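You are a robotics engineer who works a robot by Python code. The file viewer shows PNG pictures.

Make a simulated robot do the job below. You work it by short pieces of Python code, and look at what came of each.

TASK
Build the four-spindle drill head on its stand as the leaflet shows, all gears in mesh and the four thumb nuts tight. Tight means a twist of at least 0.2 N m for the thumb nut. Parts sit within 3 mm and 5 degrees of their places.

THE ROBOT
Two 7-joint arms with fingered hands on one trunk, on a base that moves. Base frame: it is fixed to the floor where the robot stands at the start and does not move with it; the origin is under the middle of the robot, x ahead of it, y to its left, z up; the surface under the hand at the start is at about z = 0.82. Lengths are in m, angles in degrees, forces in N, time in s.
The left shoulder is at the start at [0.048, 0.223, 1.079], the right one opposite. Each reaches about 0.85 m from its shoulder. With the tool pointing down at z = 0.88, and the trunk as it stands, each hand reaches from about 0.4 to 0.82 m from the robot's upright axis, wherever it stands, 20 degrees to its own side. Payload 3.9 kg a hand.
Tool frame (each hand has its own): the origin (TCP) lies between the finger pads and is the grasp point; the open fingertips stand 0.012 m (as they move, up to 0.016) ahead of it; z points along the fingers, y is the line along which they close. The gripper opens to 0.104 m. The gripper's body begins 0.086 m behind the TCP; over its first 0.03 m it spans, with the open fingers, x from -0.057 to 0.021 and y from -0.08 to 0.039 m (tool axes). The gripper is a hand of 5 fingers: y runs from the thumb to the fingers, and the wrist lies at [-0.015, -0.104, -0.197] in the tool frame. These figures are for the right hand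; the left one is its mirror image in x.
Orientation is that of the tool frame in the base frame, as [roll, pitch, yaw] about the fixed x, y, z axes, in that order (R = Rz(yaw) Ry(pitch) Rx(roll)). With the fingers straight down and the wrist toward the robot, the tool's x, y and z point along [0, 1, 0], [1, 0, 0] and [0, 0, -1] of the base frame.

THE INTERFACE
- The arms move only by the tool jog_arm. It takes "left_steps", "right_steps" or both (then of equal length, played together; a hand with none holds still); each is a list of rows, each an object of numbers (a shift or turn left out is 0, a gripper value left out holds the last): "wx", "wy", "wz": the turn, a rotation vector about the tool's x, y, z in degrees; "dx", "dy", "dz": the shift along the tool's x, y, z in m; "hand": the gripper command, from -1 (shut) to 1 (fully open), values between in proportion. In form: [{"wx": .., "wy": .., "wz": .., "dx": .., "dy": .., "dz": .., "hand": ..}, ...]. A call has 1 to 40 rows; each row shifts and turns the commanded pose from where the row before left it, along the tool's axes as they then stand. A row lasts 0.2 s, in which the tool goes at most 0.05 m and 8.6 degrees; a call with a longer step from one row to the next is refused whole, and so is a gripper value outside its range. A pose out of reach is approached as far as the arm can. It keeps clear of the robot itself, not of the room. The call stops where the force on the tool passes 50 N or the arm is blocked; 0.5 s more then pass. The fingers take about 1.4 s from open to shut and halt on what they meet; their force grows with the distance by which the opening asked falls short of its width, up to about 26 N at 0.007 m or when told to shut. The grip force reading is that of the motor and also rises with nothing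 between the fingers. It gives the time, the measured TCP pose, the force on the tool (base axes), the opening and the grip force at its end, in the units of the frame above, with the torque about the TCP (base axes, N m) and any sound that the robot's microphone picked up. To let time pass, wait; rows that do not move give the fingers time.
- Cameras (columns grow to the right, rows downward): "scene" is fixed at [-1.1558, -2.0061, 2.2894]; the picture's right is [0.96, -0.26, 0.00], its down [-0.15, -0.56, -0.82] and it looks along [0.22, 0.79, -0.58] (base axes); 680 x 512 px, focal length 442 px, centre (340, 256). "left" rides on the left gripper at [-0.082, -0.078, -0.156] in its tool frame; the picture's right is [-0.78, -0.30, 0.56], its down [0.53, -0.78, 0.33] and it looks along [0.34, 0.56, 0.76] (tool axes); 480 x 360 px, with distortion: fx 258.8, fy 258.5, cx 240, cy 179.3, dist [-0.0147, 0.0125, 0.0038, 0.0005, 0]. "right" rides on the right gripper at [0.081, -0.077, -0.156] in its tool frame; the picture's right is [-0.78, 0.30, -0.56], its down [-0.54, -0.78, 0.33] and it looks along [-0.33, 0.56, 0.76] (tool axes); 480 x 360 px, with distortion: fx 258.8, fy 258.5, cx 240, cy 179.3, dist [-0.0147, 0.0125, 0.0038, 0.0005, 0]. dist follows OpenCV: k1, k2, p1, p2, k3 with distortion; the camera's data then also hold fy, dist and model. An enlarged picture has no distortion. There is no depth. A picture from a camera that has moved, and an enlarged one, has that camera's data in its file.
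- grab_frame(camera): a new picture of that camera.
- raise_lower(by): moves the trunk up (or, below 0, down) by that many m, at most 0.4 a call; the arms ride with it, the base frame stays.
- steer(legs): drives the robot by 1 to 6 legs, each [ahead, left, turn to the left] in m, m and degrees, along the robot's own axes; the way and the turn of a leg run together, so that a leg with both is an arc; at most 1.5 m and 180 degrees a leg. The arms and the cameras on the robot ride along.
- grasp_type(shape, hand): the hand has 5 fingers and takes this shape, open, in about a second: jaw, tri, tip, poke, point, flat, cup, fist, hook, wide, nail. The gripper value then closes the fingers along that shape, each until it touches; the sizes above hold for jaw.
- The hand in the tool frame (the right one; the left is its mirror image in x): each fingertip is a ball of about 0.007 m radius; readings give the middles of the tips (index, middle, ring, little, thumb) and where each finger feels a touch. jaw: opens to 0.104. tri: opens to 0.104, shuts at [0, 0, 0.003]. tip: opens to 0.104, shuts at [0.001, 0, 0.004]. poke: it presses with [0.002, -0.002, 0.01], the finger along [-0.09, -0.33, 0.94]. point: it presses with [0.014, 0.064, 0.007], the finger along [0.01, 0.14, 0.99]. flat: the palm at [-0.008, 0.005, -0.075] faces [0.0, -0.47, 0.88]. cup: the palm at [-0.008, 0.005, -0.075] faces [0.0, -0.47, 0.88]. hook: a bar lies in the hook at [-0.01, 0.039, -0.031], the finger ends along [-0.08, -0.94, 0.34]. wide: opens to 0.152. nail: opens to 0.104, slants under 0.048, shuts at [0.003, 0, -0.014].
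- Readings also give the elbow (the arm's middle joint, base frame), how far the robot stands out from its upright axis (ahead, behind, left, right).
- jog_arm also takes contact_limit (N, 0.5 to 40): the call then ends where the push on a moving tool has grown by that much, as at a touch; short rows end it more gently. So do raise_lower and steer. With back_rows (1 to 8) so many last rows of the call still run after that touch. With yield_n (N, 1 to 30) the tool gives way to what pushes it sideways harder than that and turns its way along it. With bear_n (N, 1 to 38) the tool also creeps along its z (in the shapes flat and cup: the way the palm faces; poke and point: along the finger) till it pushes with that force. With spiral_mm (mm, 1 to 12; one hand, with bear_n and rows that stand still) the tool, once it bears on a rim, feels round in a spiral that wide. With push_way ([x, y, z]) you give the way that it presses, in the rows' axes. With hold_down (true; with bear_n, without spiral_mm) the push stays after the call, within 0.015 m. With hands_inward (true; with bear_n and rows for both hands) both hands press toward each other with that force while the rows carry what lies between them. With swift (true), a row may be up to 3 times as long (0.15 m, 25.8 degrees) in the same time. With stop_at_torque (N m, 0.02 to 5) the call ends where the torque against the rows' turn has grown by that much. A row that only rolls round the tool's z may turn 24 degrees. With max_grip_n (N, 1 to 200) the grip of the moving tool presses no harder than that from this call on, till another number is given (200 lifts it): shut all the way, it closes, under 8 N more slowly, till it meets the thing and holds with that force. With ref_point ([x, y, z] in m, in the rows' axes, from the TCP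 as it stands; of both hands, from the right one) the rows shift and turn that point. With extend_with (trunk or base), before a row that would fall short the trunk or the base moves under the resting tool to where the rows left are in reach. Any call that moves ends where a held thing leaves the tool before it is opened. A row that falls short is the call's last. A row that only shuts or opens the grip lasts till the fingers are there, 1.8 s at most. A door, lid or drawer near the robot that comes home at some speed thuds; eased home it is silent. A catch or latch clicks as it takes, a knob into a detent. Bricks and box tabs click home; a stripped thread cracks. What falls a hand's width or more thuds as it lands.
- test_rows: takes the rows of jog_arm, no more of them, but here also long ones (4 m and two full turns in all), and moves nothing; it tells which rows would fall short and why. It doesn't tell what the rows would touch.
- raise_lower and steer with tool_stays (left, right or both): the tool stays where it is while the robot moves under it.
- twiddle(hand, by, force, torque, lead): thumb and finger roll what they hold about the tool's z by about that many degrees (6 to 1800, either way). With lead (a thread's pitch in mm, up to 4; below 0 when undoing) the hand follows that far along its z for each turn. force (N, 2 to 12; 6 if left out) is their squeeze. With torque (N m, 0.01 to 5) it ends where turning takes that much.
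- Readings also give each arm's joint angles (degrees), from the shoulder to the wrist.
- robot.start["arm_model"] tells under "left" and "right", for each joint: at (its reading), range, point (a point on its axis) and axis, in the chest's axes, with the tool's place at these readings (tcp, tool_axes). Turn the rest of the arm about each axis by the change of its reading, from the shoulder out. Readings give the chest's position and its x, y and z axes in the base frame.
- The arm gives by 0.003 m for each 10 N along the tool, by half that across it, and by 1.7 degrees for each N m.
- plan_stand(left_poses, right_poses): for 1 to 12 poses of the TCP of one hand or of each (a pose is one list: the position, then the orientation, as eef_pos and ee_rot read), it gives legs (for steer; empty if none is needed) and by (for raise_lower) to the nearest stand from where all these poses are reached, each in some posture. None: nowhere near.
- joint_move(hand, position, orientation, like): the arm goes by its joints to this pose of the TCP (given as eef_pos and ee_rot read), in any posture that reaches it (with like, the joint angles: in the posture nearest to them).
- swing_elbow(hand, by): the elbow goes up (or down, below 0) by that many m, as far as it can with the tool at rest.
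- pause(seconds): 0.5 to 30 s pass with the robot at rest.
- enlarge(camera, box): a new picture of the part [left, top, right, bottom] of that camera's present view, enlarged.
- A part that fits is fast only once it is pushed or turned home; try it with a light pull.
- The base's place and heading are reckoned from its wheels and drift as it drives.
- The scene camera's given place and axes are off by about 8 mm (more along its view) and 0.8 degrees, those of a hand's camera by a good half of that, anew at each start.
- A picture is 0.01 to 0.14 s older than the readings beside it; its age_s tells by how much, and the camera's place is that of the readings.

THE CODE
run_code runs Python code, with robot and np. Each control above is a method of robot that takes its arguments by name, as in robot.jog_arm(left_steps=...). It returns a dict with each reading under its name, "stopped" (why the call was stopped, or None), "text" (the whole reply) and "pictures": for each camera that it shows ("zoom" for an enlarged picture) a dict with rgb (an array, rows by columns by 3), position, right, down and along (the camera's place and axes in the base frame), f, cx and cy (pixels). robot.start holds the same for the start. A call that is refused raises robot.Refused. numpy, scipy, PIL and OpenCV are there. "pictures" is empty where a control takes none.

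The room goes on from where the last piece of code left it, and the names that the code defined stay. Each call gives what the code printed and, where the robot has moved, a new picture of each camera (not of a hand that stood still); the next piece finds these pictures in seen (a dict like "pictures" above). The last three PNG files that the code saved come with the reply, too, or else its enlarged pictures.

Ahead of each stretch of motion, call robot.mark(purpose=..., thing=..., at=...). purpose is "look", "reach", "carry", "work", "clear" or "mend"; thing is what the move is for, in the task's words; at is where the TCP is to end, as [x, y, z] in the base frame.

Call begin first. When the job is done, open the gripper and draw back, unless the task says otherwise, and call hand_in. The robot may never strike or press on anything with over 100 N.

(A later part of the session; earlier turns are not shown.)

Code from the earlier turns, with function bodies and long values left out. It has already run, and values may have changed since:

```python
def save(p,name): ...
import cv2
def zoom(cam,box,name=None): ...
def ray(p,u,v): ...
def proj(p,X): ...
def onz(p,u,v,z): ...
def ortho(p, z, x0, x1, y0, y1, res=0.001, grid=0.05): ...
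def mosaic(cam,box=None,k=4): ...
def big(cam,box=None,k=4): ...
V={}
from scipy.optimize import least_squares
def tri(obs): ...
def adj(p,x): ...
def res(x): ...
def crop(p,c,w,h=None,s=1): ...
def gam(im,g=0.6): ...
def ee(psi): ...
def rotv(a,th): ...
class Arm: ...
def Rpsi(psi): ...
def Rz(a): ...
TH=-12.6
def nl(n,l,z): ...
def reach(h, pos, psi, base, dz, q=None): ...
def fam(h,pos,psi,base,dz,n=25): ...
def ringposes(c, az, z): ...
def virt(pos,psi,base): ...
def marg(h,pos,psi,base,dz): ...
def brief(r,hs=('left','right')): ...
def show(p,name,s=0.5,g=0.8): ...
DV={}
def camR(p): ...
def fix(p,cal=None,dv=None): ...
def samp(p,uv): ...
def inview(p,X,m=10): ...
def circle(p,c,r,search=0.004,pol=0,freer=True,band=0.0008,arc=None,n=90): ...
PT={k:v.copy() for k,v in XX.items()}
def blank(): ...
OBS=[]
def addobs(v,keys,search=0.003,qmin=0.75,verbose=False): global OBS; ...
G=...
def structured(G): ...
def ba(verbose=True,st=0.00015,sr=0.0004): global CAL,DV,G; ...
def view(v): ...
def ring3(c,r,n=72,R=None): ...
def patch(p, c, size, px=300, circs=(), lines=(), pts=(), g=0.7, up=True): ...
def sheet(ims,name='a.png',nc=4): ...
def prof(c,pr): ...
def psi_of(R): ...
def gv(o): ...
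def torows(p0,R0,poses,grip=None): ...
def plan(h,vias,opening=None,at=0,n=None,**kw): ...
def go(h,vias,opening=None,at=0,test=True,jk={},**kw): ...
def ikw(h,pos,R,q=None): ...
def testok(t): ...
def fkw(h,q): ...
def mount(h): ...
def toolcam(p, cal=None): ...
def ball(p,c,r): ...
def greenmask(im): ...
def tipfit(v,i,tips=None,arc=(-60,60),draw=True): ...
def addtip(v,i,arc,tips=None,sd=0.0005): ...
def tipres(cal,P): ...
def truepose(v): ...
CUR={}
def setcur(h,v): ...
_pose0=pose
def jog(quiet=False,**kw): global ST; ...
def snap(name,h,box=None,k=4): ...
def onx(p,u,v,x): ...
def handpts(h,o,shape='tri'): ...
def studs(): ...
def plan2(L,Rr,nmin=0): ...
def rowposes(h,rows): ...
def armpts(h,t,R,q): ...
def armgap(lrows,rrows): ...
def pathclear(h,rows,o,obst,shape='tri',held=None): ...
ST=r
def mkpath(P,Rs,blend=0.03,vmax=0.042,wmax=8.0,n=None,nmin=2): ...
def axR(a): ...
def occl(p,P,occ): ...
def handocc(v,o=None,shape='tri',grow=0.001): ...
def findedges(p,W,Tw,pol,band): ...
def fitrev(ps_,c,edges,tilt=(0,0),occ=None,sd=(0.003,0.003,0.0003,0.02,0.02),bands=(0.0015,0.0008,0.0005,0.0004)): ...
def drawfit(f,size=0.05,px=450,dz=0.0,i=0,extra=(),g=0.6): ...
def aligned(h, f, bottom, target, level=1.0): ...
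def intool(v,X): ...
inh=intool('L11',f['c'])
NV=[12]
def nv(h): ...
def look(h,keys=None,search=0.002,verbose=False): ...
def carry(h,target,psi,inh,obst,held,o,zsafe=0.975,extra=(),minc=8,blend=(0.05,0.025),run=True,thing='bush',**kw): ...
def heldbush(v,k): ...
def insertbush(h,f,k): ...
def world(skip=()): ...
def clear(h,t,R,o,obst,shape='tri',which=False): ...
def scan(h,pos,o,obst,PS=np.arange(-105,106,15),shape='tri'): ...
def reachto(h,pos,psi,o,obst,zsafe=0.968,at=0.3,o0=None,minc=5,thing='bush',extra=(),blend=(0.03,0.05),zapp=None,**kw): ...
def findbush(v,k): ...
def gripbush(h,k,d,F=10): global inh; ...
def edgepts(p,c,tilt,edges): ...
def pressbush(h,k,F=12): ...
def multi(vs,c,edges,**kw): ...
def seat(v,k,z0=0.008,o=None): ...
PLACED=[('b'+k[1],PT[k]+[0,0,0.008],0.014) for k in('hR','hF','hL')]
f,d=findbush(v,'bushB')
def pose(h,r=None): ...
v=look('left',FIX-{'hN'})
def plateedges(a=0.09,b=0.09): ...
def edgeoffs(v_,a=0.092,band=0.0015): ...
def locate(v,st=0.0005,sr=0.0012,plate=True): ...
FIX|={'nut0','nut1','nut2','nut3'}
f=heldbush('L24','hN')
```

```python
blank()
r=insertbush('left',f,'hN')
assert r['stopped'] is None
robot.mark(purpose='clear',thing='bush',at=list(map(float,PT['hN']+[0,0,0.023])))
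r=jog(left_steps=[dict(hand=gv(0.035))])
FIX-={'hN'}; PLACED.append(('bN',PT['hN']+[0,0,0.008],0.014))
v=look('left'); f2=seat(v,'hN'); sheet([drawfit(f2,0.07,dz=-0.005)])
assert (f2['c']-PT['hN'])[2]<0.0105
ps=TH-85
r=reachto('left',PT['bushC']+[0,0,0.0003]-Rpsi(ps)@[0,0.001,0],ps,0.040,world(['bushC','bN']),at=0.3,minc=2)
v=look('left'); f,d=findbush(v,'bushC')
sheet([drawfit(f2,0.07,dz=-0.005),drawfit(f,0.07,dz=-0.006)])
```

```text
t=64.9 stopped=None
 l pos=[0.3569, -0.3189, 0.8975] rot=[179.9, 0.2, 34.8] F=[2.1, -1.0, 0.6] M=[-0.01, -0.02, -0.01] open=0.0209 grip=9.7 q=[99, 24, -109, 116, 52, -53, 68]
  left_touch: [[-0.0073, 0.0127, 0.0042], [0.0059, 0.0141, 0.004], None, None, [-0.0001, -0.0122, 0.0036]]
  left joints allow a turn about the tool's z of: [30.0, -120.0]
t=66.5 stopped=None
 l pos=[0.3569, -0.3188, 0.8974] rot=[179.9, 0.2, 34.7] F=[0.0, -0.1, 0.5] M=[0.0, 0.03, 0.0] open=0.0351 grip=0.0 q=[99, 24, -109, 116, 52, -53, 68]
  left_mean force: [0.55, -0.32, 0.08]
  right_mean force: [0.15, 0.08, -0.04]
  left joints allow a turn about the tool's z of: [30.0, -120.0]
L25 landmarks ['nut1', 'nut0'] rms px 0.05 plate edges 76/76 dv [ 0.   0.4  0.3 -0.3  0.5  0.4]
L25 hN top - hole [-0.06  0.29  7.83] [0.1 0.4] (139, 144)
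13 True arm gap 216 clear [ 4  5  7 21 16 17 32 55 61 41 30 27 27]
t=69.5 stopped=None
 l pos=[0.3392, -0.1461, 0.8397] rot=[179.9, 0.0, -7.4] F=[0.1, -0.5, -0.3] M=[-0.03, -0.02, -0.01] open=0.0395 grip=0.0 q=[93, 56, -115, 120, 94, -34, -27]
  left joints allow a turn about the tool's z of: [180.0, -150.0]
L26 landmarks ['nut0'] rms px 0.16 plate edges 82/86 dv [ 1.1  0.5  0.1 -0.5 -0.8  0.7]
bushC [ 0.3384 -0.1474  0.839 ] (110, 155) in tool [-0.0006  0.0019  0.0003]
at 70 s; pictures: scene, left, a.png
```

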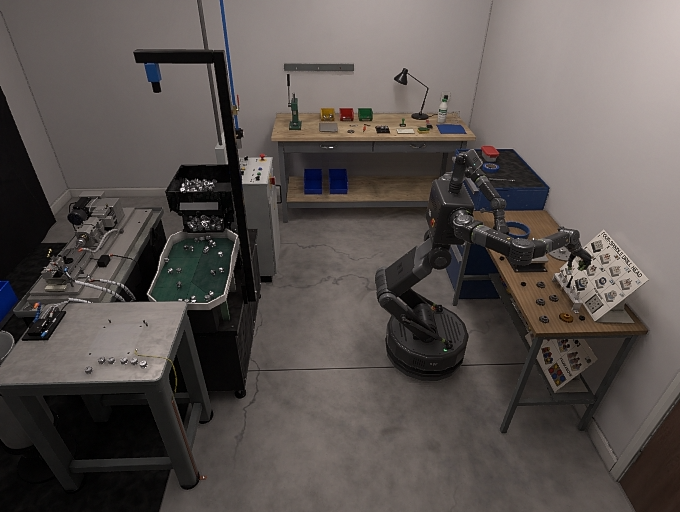

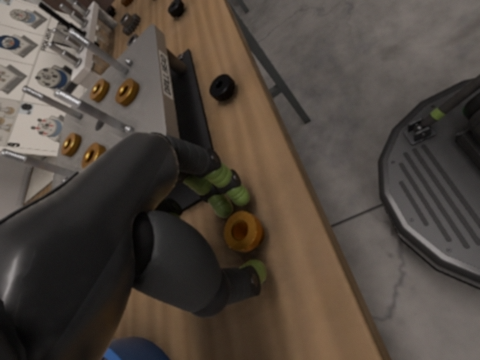

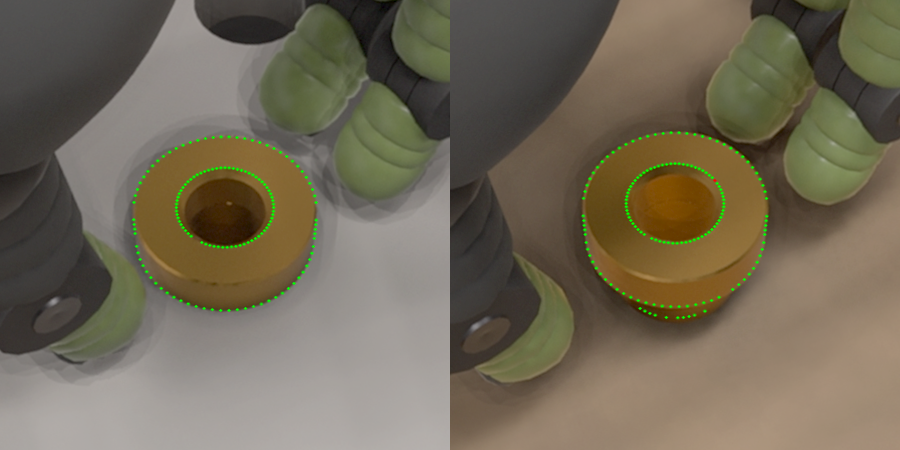

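```python
blank()
PSs=np.arange(-110,-49,5); scan('left',PT['hC']+[0,0,0.0132],0.034,studs()+PLACED,PSs); scan('left',PT['hC']+[0,0,0.0132],0.034,studs(),PSs)
f=gripbush('left','bushC',d)
r=carry('left',PT['hC']+[0,0,0.018+0.005],TH-70,inh,world(),(0.014,0.019),0.022,minc=4)
v=look('left',FIX-{'hC'}); f=heldbush(v,'hC')
sheet([drawfit(f,dz=-0.01,extra=[(PT['hC'],0.01015)]*2),cv2.resize(V[v]['rgb'],(600,450),interpolation=cv2.INTER_AREA)])
```

```text
psi -110 -105 -100  -95  -90  -85  -80  -75  -70  -65  -60  -55  -50
clr    3    3    2    1    1    1    2    3    3    3    4    5    6
mrg   39   41   42   44   45   46   46   47   46   45   43   41   40
psi -110 -105 -100  -95  -90  -85  -80  -75  -70  -65  -60  -55  -50
clr    7    8   10   13   13   14   15   12   10    9    8    7    6
mrg   39   41   42   44   45   46   46   47   46   45   43   41   40
t=71.9 stopped=None
 l pos=[0.338, -0.1477, 0.839] rot=[179.9, 0.0, -7.3] F=[0.7, 0.9, 1.3] M=[0.0, -0.03, -0.03] open=0.0218 grip=7.3 q=[93, 56, -115, 120, 94, -34, -26]
  left_touch: [[-0.0061, 0.0122, 0.004], [0.0075, 0.0121, 0.0036], None, None, [-0.0013, -0.0144, 0.0026]]
  left joints allow a turn about the tool's z of: [180.0, -150.0]
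L27 landmarks ['nut0'] rms px 0.27 plate edges 81/84 dv [-0.2  1.7 -0.  -0.3 -0.7 -0.3]
(91, 133) in hand [0.0006 0.0001 0.0001] [-0.1289 -0.1708]
12 True arm gap 202 clear [31 31 38 55 74 47 18 15 17 21 14 13]
t=75.0 stopped=None
 l pos=[0.4074, -0.3323, 0.9067] rot=[-179.8, 0.1, 7.2] F=[-0.2, -0.3, -0.4] M=[0.0, 0.01, 0.02] open=0.0230 grip=6.8 q=[101, 24, -111, 98, 92, -35, 6]
  left_touch: [[-0.0054, 0.0122, 0.0033], [0.0069, 0.0121, 0.004], None, None, [-0.0001, -0.0136, 0.0033]]
  left joints allow a turn about the tool's z of: [150.0, 0.0]
L28 landmarks ['nut1', 'nut0'] rms px 0.13 plate edges 63/63 dv [ 0.5  0.3  0.  -1.1 -0.3  0.6]
L28 tilt [-0.1  2.1] (106, 131) in hand [0.0012 0.0001 0.0001] was [0.0006 0.0001 0.0001]
bottom - hole [ 0.0007 -0.001   0.0043]
at 75 s; pictures: scene, left, a.png
```

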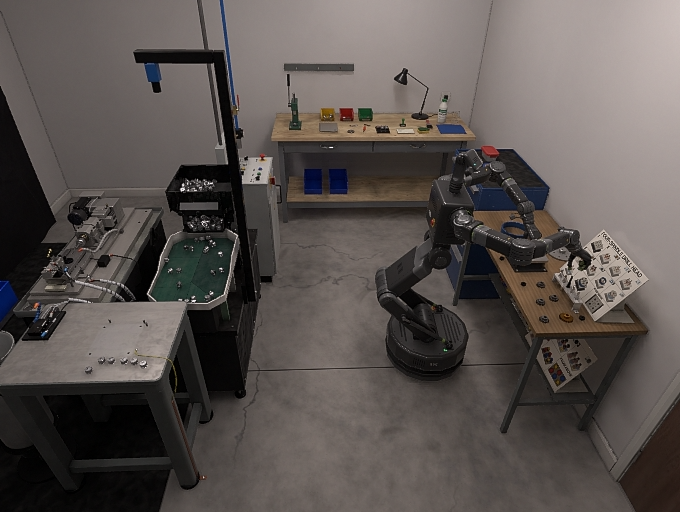

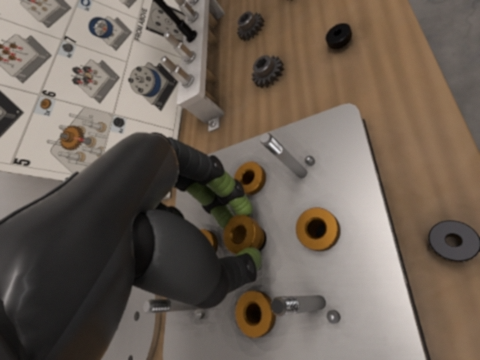

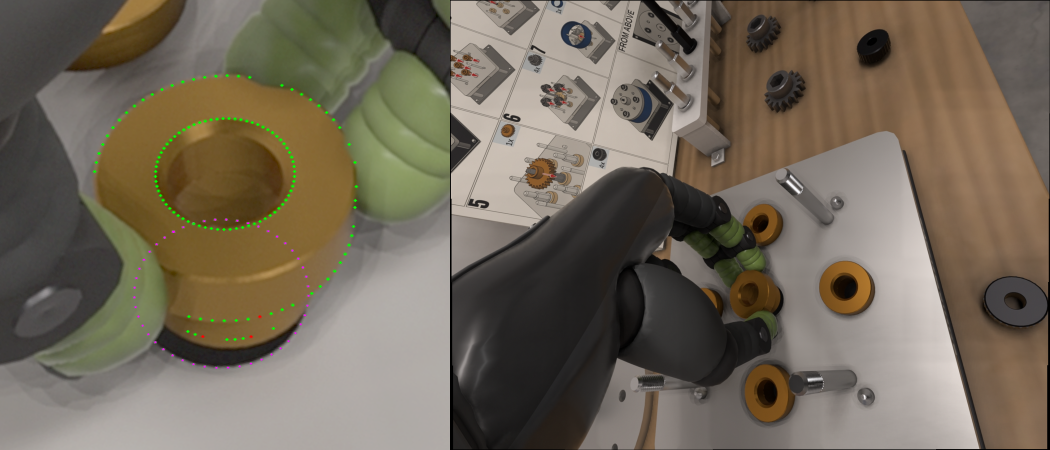

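```python
blank()
f['ax']=axR(f['tilt']*0.7)[:,2]
r=insertbush('left',f,'hC')
assert r['stopped'] is None
robot.mark(purpose='clear',thing='bush',at=list(map(float,PT['hC']+[0,0,0.023])))
r=jog(left_steps=[dict(hand=gv(0.034))])
FIX-={'hC'}; PLACED.append(('bC',PT['hC']+[0,0,0.008],0.014))
v=look('left'); fs=[seat(v,k) for k in('hC','hN','hL','hR')]; sheet([drawfit(f_,0.05,300,dz=-0.005) for f_ in fs])
```

```text
t=76.3 stopped=None
 l pos=[0.4081, -0.3323, 0.8961] rot=[-179.8, -1.3, 7.2] F=[0.8, 1.8, 1.1] M=[0.05, -0.02, 0.02] open=0.0203 grip=9.9 q=[101, 24, -112, 98, 87, -34, 10]
  left_touch: [[-0.0045, 0.0108, 0.0042], [0.0067, 0.0111, 0.0045], None, None, [0.0007, -0.0141, 0.0035]]
  left joints allow a turn about the tool's z of: [160.0, 0.0]
t=77.9 stopped=None
 l pos=[0.4068, -0.3328, 0.8973] rot=[-179.9, -1.3, 7.2] F=[0.9, 0.8, 0.2] M=[-0.03, 0.02, 0.03] open=0.0319 grip=0.1 q=[101, 24, -112, 98, 88, -34, 10]
  left_mean force: [0.39, 0.5, -0.09]
  left_touch: [[-0.0128, 0.025, 0.0123], None, None, None, None]
  right_mean force: [0.03, 0.14, 0.19]
  left joints allow a turn about the tool's z of: [160.0, 0.0]
L29 landmarks ['nut1'] rms px 0.10 plate edges 58/58 dv [-0.4  0.2 -0.4  1.3  0.2 -0.7]
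L29 hC top - hole [-0.06  0.13  8.39] [0.3 0.4] (112, 130)
L29 hN top - hole [-0.09  0.53  8.33] [0.1 0. ] (144, 147)
L29 hL top - hole [0.12 0.63 8.98] [-0.1  0.5] (91, 100)
L29 hR top - hole [0.15 0.22 8.77] [0.5 0.2] (90, 95)
at 78 s; pictures: scene, left, a.png
```

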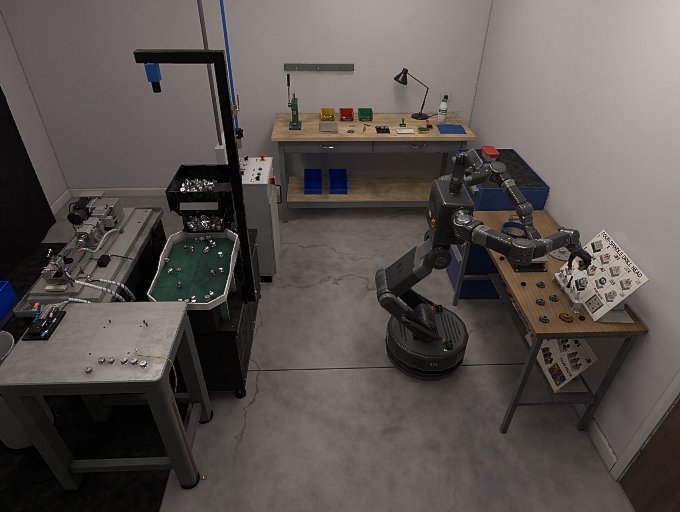

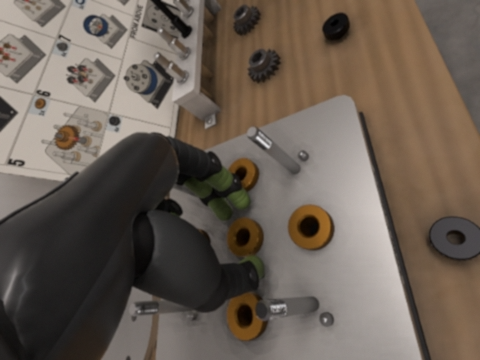

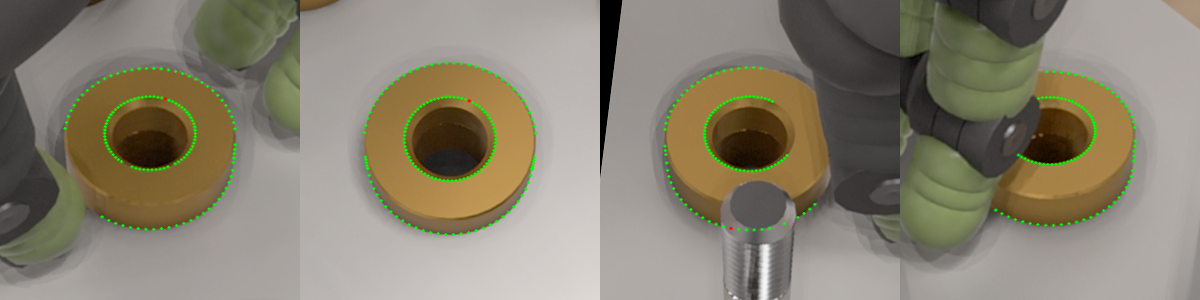

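```python
blank()
addobs('R10',['nut2'],0.003,verbose=True); locate('R10',plate=False)
def vline(c,z0,z1,off): return np.array([np.array(c)+off+[0,0,z0],np.array(c)+off+[0,0,z1]])
sp=[(0.005,0),(0.008,0.018),(0.0095,0.040),(0.0095,0.042),(0.006,0.09)]
bl=[(0.005,0),(0.008,0.043),(0.0095,0.065),(0.0095,0.067),(0.006,0.09)]
ims=[patch(view(v_),PT[k]-[0,0,0.045],0.12,450,circs=prof(PT[k],pr)) for k,v_,pr in(('sp0','R7',sp),('sp0','S1',sp),('sp1','R4',sp),('sp2','R7',bl),('sp2','S1',bl),('sp2','R10',bl))]
sheet(ims,nc=3)
```

```text
R10 nut2(0.5,-0.9 r13.83 q0.6)X
R10 landmarks [] rms px 0.00 plate edges 0 dv [0. 0. 0. 0. 0. 0.]
at 78 s; pictures: a.png
```

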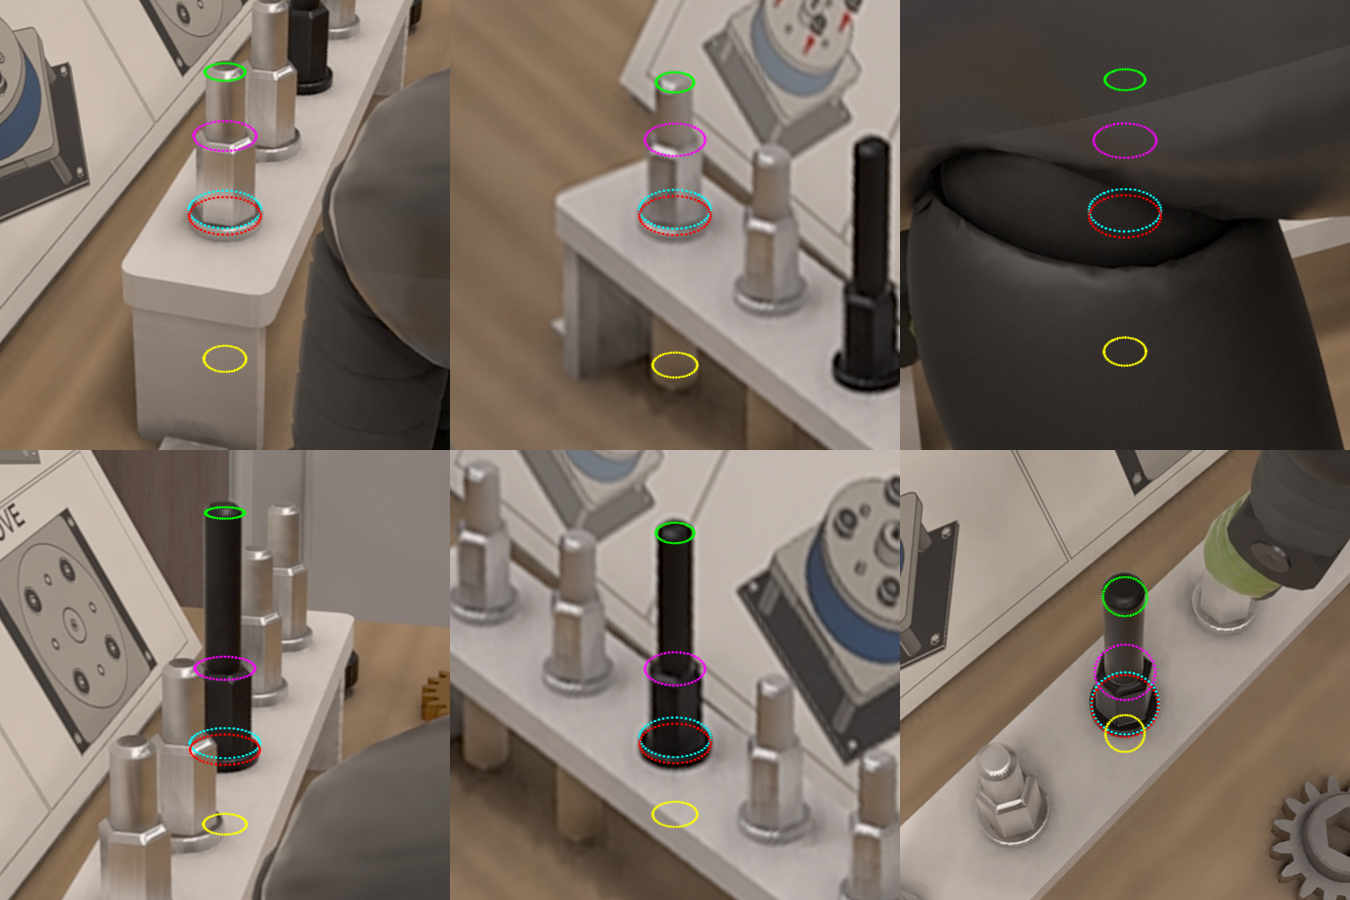

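```python
blank()
ZP=PT['hC'][2]
def shaftobs(nm,c,black=False):
    c=np.array(c); return [(nm,c,0.005),(nm,c-[0,0,0.044 if black else 0.0185],0.008)]
RACK={k:shaftobs(k,PT[k],k=='sp2') for k in('sp0','sp1','sp2','sp3','sp4')}
def rack(skip=()): return [x for k in RACK if k not in skip for x in RACK[k]]
PSs=np.arange(-45,106,15)
print('rack black'); scan('right',PT['sp2']-[0,0,0.0475],0.030,rack(['sp2']),PSs)
print('centre'); scan('right',PT['hC']+[0,0,0.0295],0.026,studs(),PSs)
ob=studs()+shaftobs('C',PT['hC']+[0,0,0.077],True)
for k in('hF','hL','hN','hR'):
    print(k); scan('right',PT[k]+[0,0,0.0295],0.026,ob+[x for j in('hF','hL','hN','hR') if j!=k for x in shaftobs(j,PT[j]+[0,0,0.0515])],np.arange(-60,121,10))
print('rack sp1'); scan('right',PT['sp1']-[0,0,0.022],0.030,rack(['sp2','sp1']),PSs)
print('rack sp0'); scan('right',PT['sp0']-[0,0,0.022],0.030,rack(['sp2','sp0']),PSs)
```

```text
rack black
psi  -45  -30  -15    0   15   30   45   60   75   90  105
clr    7    8   11   12   13   13    6    0   -5   -6   -5
mrg   31   39   47   53   58   56   48   39   30   19   -1
centre
psi  -45  -30  -15    0   15   30   45   60   75   90  105
clr   11   11   14   17   14   11   11   11   14   17   14
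mrg   18   21   25   31   31   32   35   40   47   44   37
hF
psi  -60  -50  -40  -30  -20  -10    0   10   20   30   40   50   60   70   80   90  100  110  120
clr    1    2    3    6    2   -2   -5   -4    0    5   12    8    2   -2   -5   -4   -1   -5   -3
mrg   16   18   21   23   26   30   34   39   42   44   46   49   52   50   46   41   36   30   25
hL
psi  -60  -50  -40  -30  -20  -10    0   10   20   30   40   50   60   70   80   90  100  110  120
clr    2    1    0   -3   -6   -4   -4   -5   -3    1    2    3    6    2   -2   -5   -4    0    5
mrg   15   17   19   21   23   27   30   34   35   36   38   40   43   47   47   45   41   36   31
hN
psi  -60  -50  -40  -30  -20  -10    0   10   20   30   40   50   60   70   80   90  100  110  120
clr   -3    1    2    2   -2   -3    0   -3   -2    2    1    0   -3   -6   -4   -4   -5   -3    1
mrg   18   18   18   19   21   23   21   21   21   21   23   26   29   33   37   41   42   38   33
hR
psi  -60  -50  -40  -30  -20  -10    0   10   20   30   40   50   60   70   80   90  100  110  120
clr    5   12    8    2   -2   -5   -4   -1   -5   -3    1    2    2   -2   -3    0   -3   -2    2
mrg   17   18   19   21   24   28   27   27   28   30   32   35   39   43   47   42   37   32   28
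rack sp1
psi  -45  -30  -15    0   15   30   45   60   75   90  105
clr   14   21   28   26   20   13    6    0   -4    0   -4
mrg   28   36   44   50   54   57   51   42   33   24   14
rack sp0
psi  -45  -30  -15    0   15   30   45   60   75   90  105
clr    7    8   11   12   13   16   13    5   -2   -7   -2
mrg   26   33   41   48   51   56   53   45   36   27   18
at 78 s; pictures: a.png
```

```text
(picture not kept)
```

```python
blank()
setcur('left','L29'); setcur('right','R10')
t,R=pose('left')
Lv=dict(vias=[([t[0],t[1],0.985],None),([0.53,-0.06,1.0],TH-65)],blend=0.04)
s2=PT['sp2'].copy(); g=np.array([s2[0],s2[1],0.8985])-Rpsi(TH)@[0,0.002,0]
Rv=dict(vias=[(g+[0,0,0.07],TH),(g,None)],opening=0.032)
lr,rr_=plan2(Lv,Rv); tt=robot.test_rows(left_steps=lr,right_steps=rr_)
pc=pathclear('left',lr,0.032,studs()); pr=pathclear('right',rr_,0.032,rack()); print(len(lr),testok(tt),armgap(lr,rr_).min(),pc,pr)
assert testok(tt) and pc.min()>=5 and pr.min()>=4
robot.mark(purpose='reach',thing='drive shaft',at=list(map(float,g)))
r=jog(left_steps=lr,right_steps=rr_)
vl=look('left'); v=look('right')
show(V[v],'a.png'); show(V[vl],'b.png')
```

```text
12 True 192 [ 12  13  19  32  38  40  61  93 128 164 193 210] [45 40 31 22 14 11 11 11 11  8  8  8]
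t=81.6 stopped=None
 l pos=[0.5308, -0.0584, 0.9985] rot=[179.5, -0.1, 12.7] F=[-0.3, 1.0, 0.2] M=[-0.02, 0.02, 0.0] open=0.0319 grip=0.0 q=[104, 60, -100, 90, 118, -59, -39]
 r pos=[0.4303, -0.6531, 0.8984] rot=[179.9, -0.1, 77.5] F=[0.1, -0.7, -1.1] M=[-0.02, 0.01, -0.02] open=0.0312 grip=0.0 q=[98, 59, -109, 91, 68, -45, 42]
  left joints allow a turn about the tool's z of: [130.0, -210.0]
  right joints allow a turn about the tool's z of: [140.0, -100.0]
L30 landmarks ['cNL', 'cFR', 'cNR', 'cR', 'cC', 'nut0', 'cN'] rms px 0.09 plate edges 93/93 dv [ 0.2  0.5  0.5  0.7 -0.9  0.7]
R31 landmarks [] rms px 0.00 plate edges 0/0 dv [0. 0. 0. 0. 0. 0.]
at 82 s; pictures: scene, right, left, a.png, b.png
```

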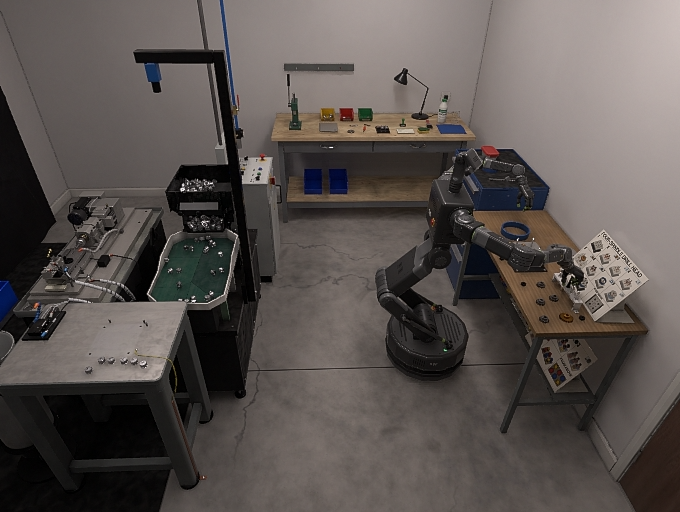

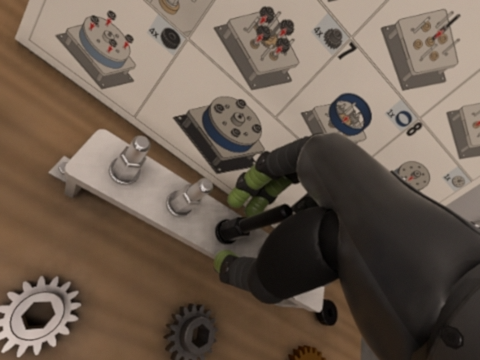

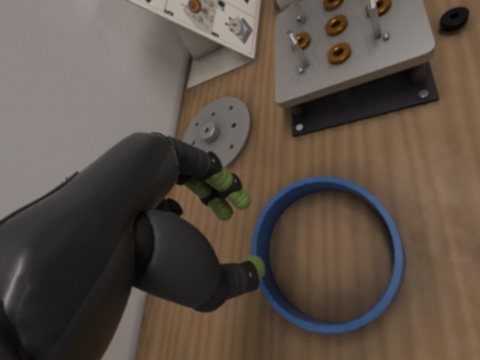

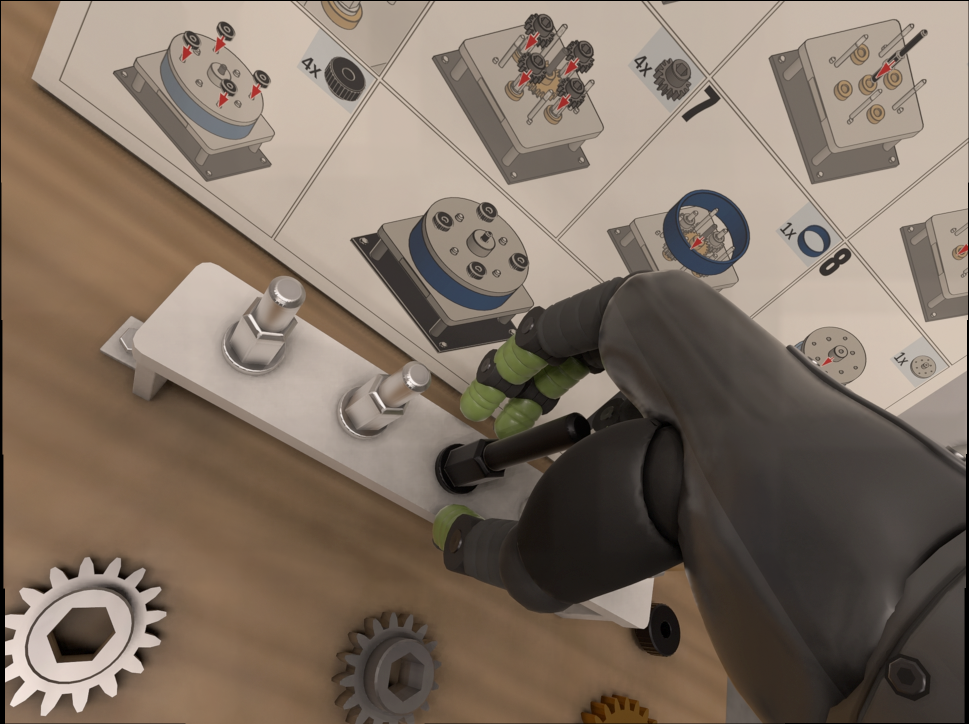

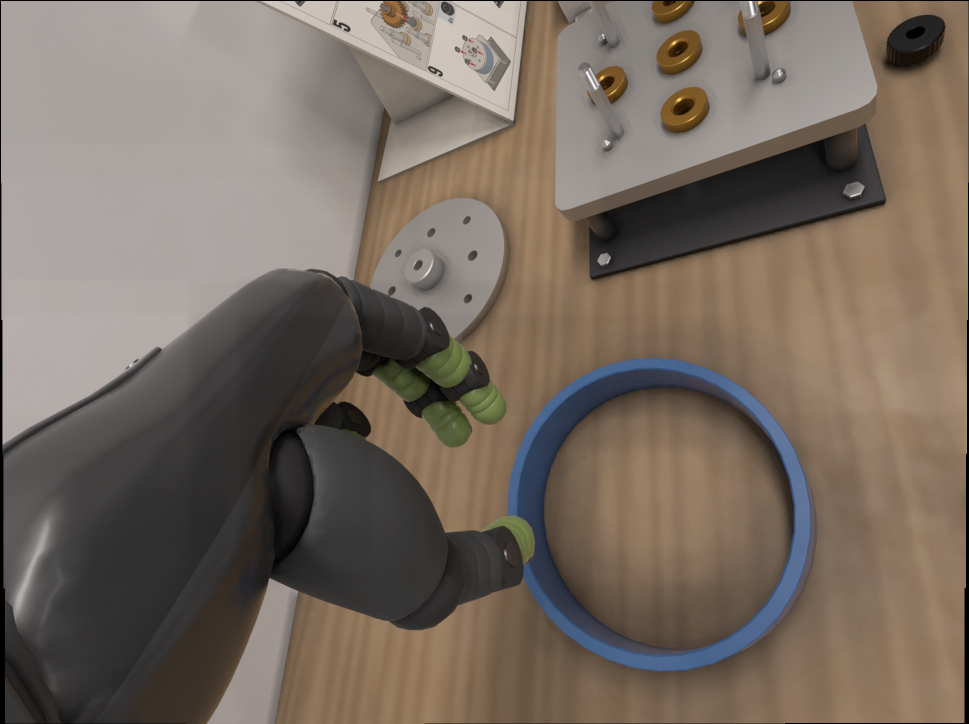

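```python
blank()
BLK=[(0.005,-0.0012,(-80,80)),('side',0.005,-0.003,-0.040),(0.0096,-0.0688,(95,265))]
SPN=[(0.005,-0.0012,(-80,80)),('side',0.005,-0.003,-0.015),(0.0096,-0.0432,(95,265))]
ims=[]
for k,E in(('sp2',BLK),('sp1',SPN),('sp0',SPN)):
    f=fitrev(view(v),PT[k],E,occ=handocc(v),sd=(.003,.003,.0008,.005,.005)); print(k,f['c'],f['c']-PT[k],np.degrees(f['tilt']),f['good'],intool(v,f['c']))
    ims.append(drawfit(f,0.06,500,-0.035 if k=='sp2' else -0.022))
    if k=='sp2': fb=f
sheet(ims)
```

```text
sp2 [ 0.4331 -0.6534  0.9456] [0.0007 0.0004 0.0003] [0.2637 0.1391] (71, 119) [-0.0004  0.0024 -0.049 ]
sp1 [ 0.4442 -0.6121  0.9187] [ 0.0021 -0.001  -0.0013] [-0.2637 -0.5347] (76, 89) [ 0.0423  0.0043 -0.022 ]
sp0 [ 0.4541 -0.5684  0.9186] [ 0.0017 -0.0004 -0.0013] [-0.0639 -0.6448] (77, 90) [ 0.0871  0.0045 -0.0218]
at 82 s; pictures: a.png
```

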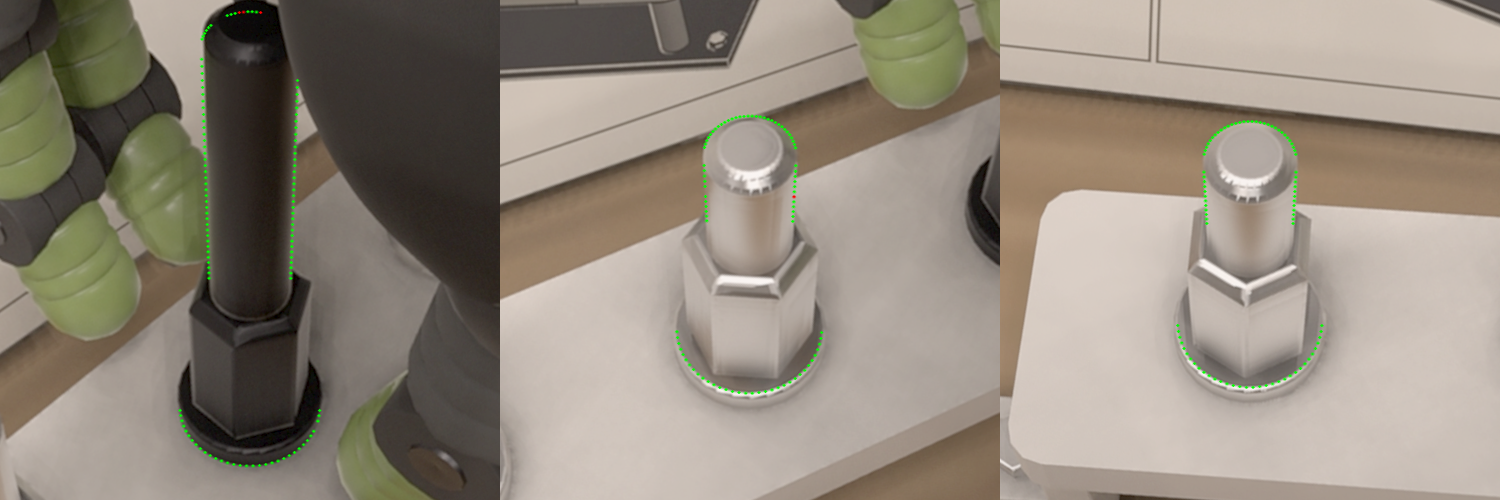

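```python
blank()
PT['sp2']=fb['c']
r=jog(right_steps=[dict(dx=-0.0003,dy=0.0006,hand=-1)],max_grip_n=10)
print(r['right_fingertips'])
v=look('right')
BLK=[(0.0048,-0.0012,(-80,80)),('side',0.0048,-0.003,-0.040),(0.01,-0.0685,(95,265))]
f=fitrev(view(v),PT['sp2'],BLK,occ=handocc(v),sd=(.003,.003,.0003,.02,.02)); print(f['c'],np.degrees(f['tilt']),f['good'],intool(v,f['c']),intool(v,f['c']-0.069*f['ax']))
sheet([drawfit(f,0.07,600,-0.04)])
```

```text
t=83.3 stopped=None
 r pos=[0.4308, -0.6535, 0.8976] rot=[179.9, -0.1, 77.5] F=[0.4, 0.5, 0.4] M=[-0.04, -0.04, -0.03] open=0.0064 grip=7.1 q=[98, 58, -109, 91, 68, -45, 42]
  right_touch: [[0.0059, 0.0051, 0.0068], [-0.0058, 0.0068, 0.0046], None, None, [0.0, -0.0064, 0.0033]]
  right joints allow a turn about the tool's z of: [140.0, -100.0]
[[0.0089, 0.0056, 0.0029], [-0.0089, 0.0112, 0.0035], [-0.0253, -0.007, -0.0611], [-0.0369, -0.0075, -0.0661], [0.0009, -0.0099, 0.0015]]
R32 landmarks [] rms px 0.00 plate edges 0/0 dv [0. 0. 0. 0. 0. 0.]
[ 0.434  -0.6516  0.9455] [-2.2294  0.5594] (67, 116) [ 0.0018  0.0021 -0.0477] [-0.0011  0.0019  0.0212]
at 83 s; pictures: scene, right, a.png
```

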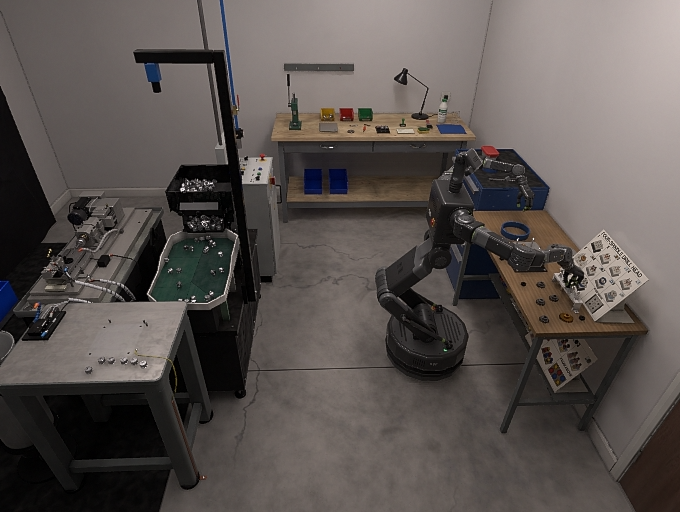

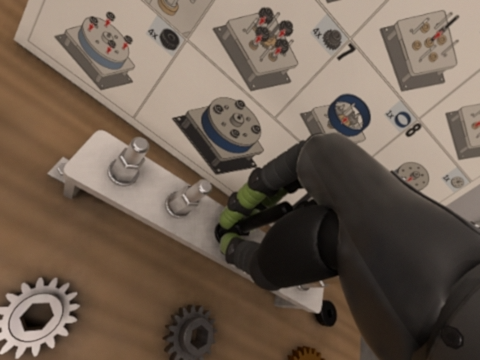

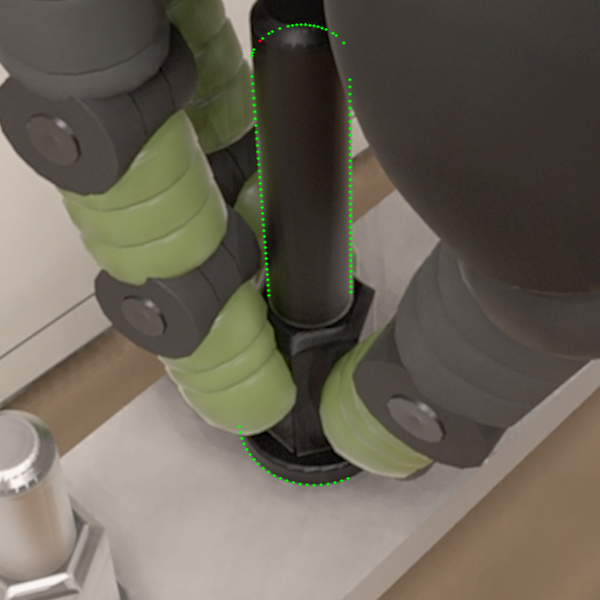

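```python
blank()
inh=np.array([-0.0006,0.002,0.0212])   # collar's underside in the tool frame
ob=studs()+rack(['sp2'])
r=carry('right',PT['hC']+[0,0,0.008+0.036],TH,inh,ob,(0.01,0.052),0.008,zsafe=1.012,blend=(0.055,0.02),minc=4,thing='drive shaft')
print(r['right_fingertips'])
v=look('right'); vl=look('left'); vs='S%d'%NV[0]; snap(vs,'scene',[480,205,593,290],6)
t,R=truepose(v); c=t+R@inh
sheet([patch(view(x),c+[0,0,0.01],0.13,520,circs=[(c,0.01),(c+[0,0,0.069],0.005),(c-[0,0,0.025],0.006),(PT['hC']+[0,0,0.008],0.0074)],g=0.55) for x in(v,vl,vs)])
```

```text
15 True arm gap 194 clear [15 21 25 23 29 40 43 58 61 32 25 30 46 37 33]
t=87.7 stopped=None
 r pos=[0.4062, -0.3317, 0.9499] rot=[-180.0, -0.1, 77.4] F=[0.6, 0.2, -0.9] M=[0.02, -0.04, 0.02] open=0.0060 grip=10.5 q=[104, 25, -106, 114, 57, -75, 94]
  right_touch: [[0.0057, 0.0046, 0.0049], [-0.0056, 0.0079, 0.0049], None, None, [-0.0002, -0.0048, 0.0024]]
  right joints allow a turn about the tool's z of: [110.0, -220.0]
[[0.0082, 0.0043, 0.0044], [-0.0089, 0.0112, 0.0035], [-0.0253, -0.0041, -0.0661], [-0.0374, -0.0052, -0.0713], [0.0009, -0.0099, 0.0015]]
R33 landmarks ['cFL', 'cNL', 'cFR', 'cNR', 'cR', 'cC', 'cL', 'cF', 'cN'] rms px 0.07 plate edges 84/87 dv [-0.5 -0.1  0.2 -1.1  1.6  0. ]
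L34 landmarks ['cNL', 'cFR', 'cNR', 'cR', 'cC', 'nut0', 'cN'] rms px 0.09 plate edges 92/93 dv [ 0.   0.3  0.7  0.2 -0.1  0.5]
at 88 s; pictures: scene, right, a.png
```

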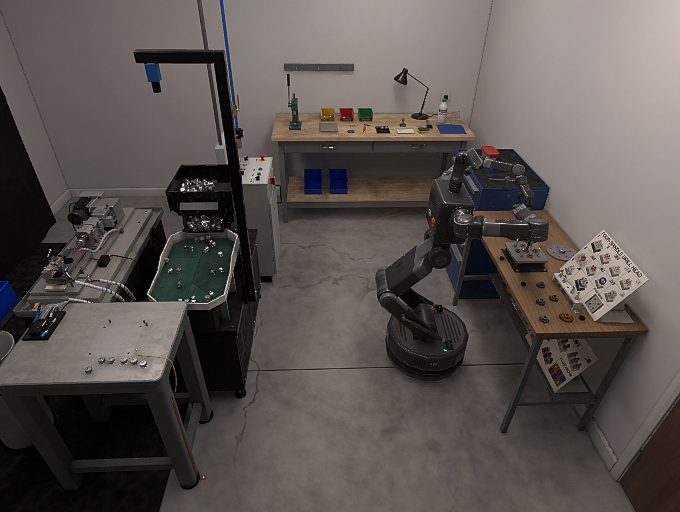

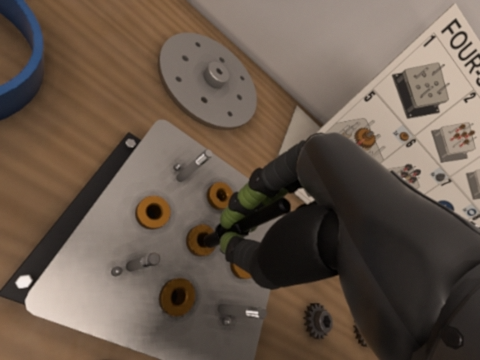

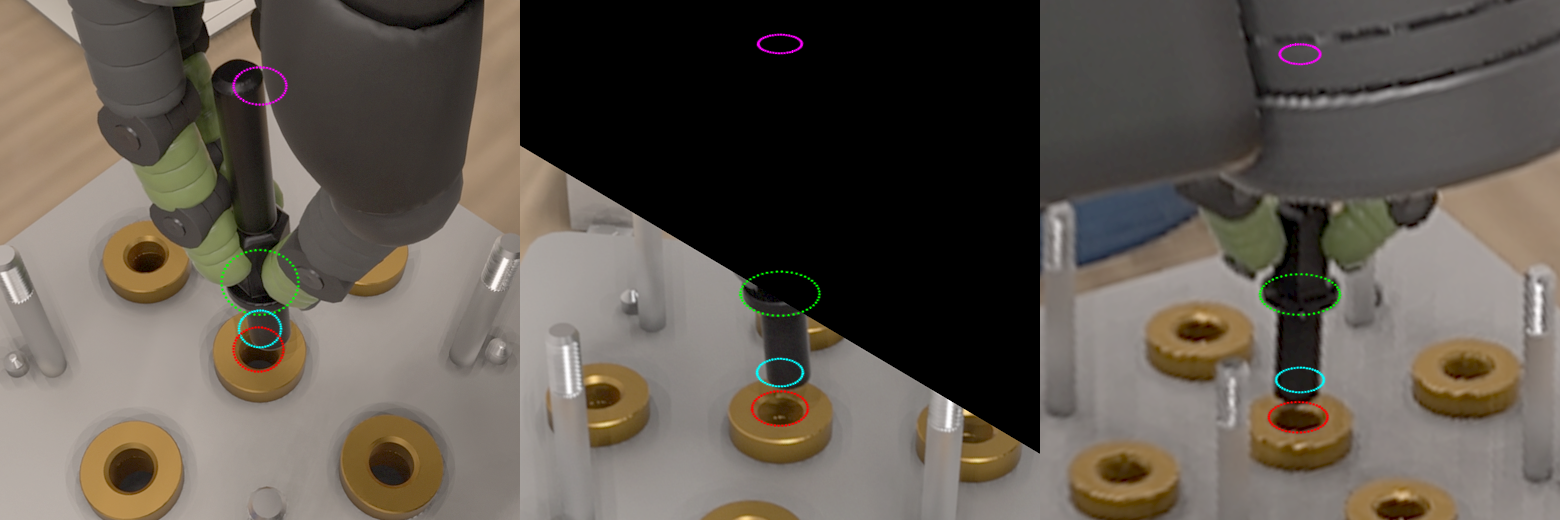

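```python
blank()
qs=[patch(view(x),c+[0,0,0.01],0.13,520) for x in(v,vl,vs)]
tip,e=tri([(qs[1],(267,372)),(qs[2],(258,388))]); print(tip-PT['hC'],e)
o_,d_=ray(qs[0],237,77); s_=np.linspace(0.05,0.3,500); Pq=o_+s_[:,None]*d_; dd=np.abs(np.linalg.norm(Pq-tip,axis=1)-0.095); top=Pq[np.argmin(dd+(Pq[:,2]<tip[2]))]; print(top-PT['hC'])
ax=(top-tip)/np.linalg.norm(top-tip); tl=np.cross([0,0,1.],ax)[:2]; print(np.degrees(tl))
def shaftmodel(top,low,black):
    return [(0.0048,top-0.0013,(-70,70)),('side',0.0048,0.029,top-0.003),(0.01,0.0004,(95,265)),('side',0.006,-0.005,-low+0.002),(0.006,-low+0.001,(110,250))]
def fitshaft(vs_,c,tl,M,sd=(.003,.003,.002,.05,.05),bands=(0.002,0.001,0.0006,0.0004)):
    oc=handocc(vs_[0]); return fitrev([view(x) for x in vs_],c,M,tilt=tl,occ=[oc]*len(vs_),sd=sd,bands=bands)
for low in(0.025,0.027):
    f=fitshaft([v,vl,vs],tip+ax*0.026,tl,shaftmodel(0.069,low,True)); print(low,f['c']-PT['hC'],np.degrees(f['tilt']),f['good'],f['sd'],intool(v,f['c']),'tip',f['c']-low*f['ax']-PT['hC'])
sheet([drawfit(f,0.1,520,0.018,0),drawfit(f,0.06,520,-0.015,1),drawfit(f,0.06,520,-0.015,2)])
```

```text
[-0.0021 -0.0022  0.0182] [0.0001 0.0001]
[ 0.0546 -0.0779  0.0268]
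[45.6805 34.1887]
0.025 [ 0.0129 -0.0239  0.0203] [45.7581 33.6884] (127, 294) [0.0001 0.0002 0.0002 0.0071 0.0045] [-0.0203  0.0197  0.0452] tip [ 0.0005 -0.007   0.0066]
0.027 [ 0.013  -0.0228  0.0212] [47.5923 33.6634] (149, 317) [0.0001 0.0001 0.0002 0.0063 0.0041] [-0.0192  0.0196  0.0443] tip [-0.0003 -0.004   0.0071]
at 88 s; pictures: a.png
```

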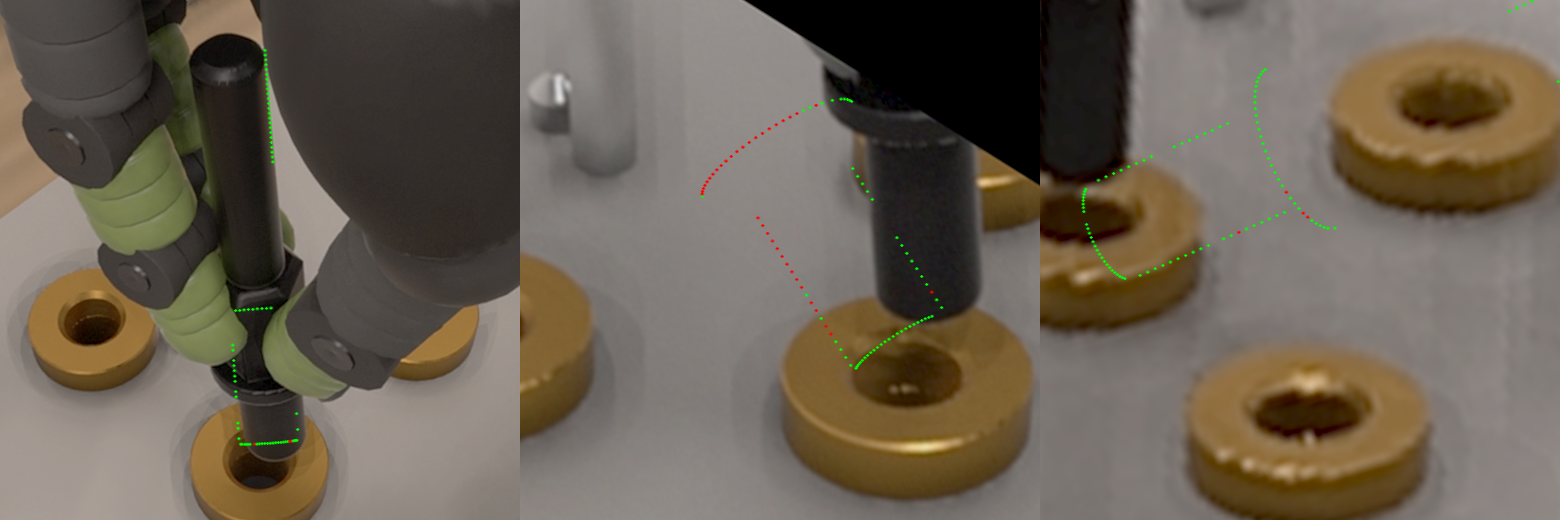

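```python
top=onz(qs[0],237,77,tip[2]+0.0955); ax=(top-tip)/np.linalg.norm(top-tip); tl=np.cross([0,0,1.],ax)[:2]; print(np.degrees(tl))
for low in(0.025,0.027,0.026):
    f=fitshaft([v,vl,vs],tip+ax*0.026,tl,shaftmodel(0.069,low,True)); print(low,f['c']-PT['hC'],np.degrees(f['tilt']),f['good'],f['sd'],intool(v,f['c']),'tip',f['c']-low*f['ax']-PT['hC'])
sheet([drawfit(f,0.1,520,0.018,0),drawfit(f,0.06,520,-0.015,1),drawfit(f,0.06,520,-0.015,2)])
```

```text
[-1.2284  3.9509]
0.025 [-0.0008 -0.0014  0.0439] [-0.0287  5.0813] (209, 355) [0.0001 0.0001 0.0001 0.0027 0.0021] [-0.0014  0.0014  0.0216] tip [-0.0031 -0.0014  0.019 ]
0.027 [-0.0006 -0.0016  0.0439] [-0.2559  4.8121] (260, 383) [0.0001 0.0001 0.0001 0.0026 0.002 ] [-0.0015  0.0017  0.0217] tip [-0.0028 -0.0017  0.017 ]
0.026 [-0.0007 -0.0014  0.044 ] [-0.6373  4.6594] (229, 369) [0.0001 0.0001 0.0001 0.0028 0.0019] [-0.0014  0.0015  0.0215] tip [-0.0029 -0.0017  0.0181]
at 88 s; pictures: a.png
```

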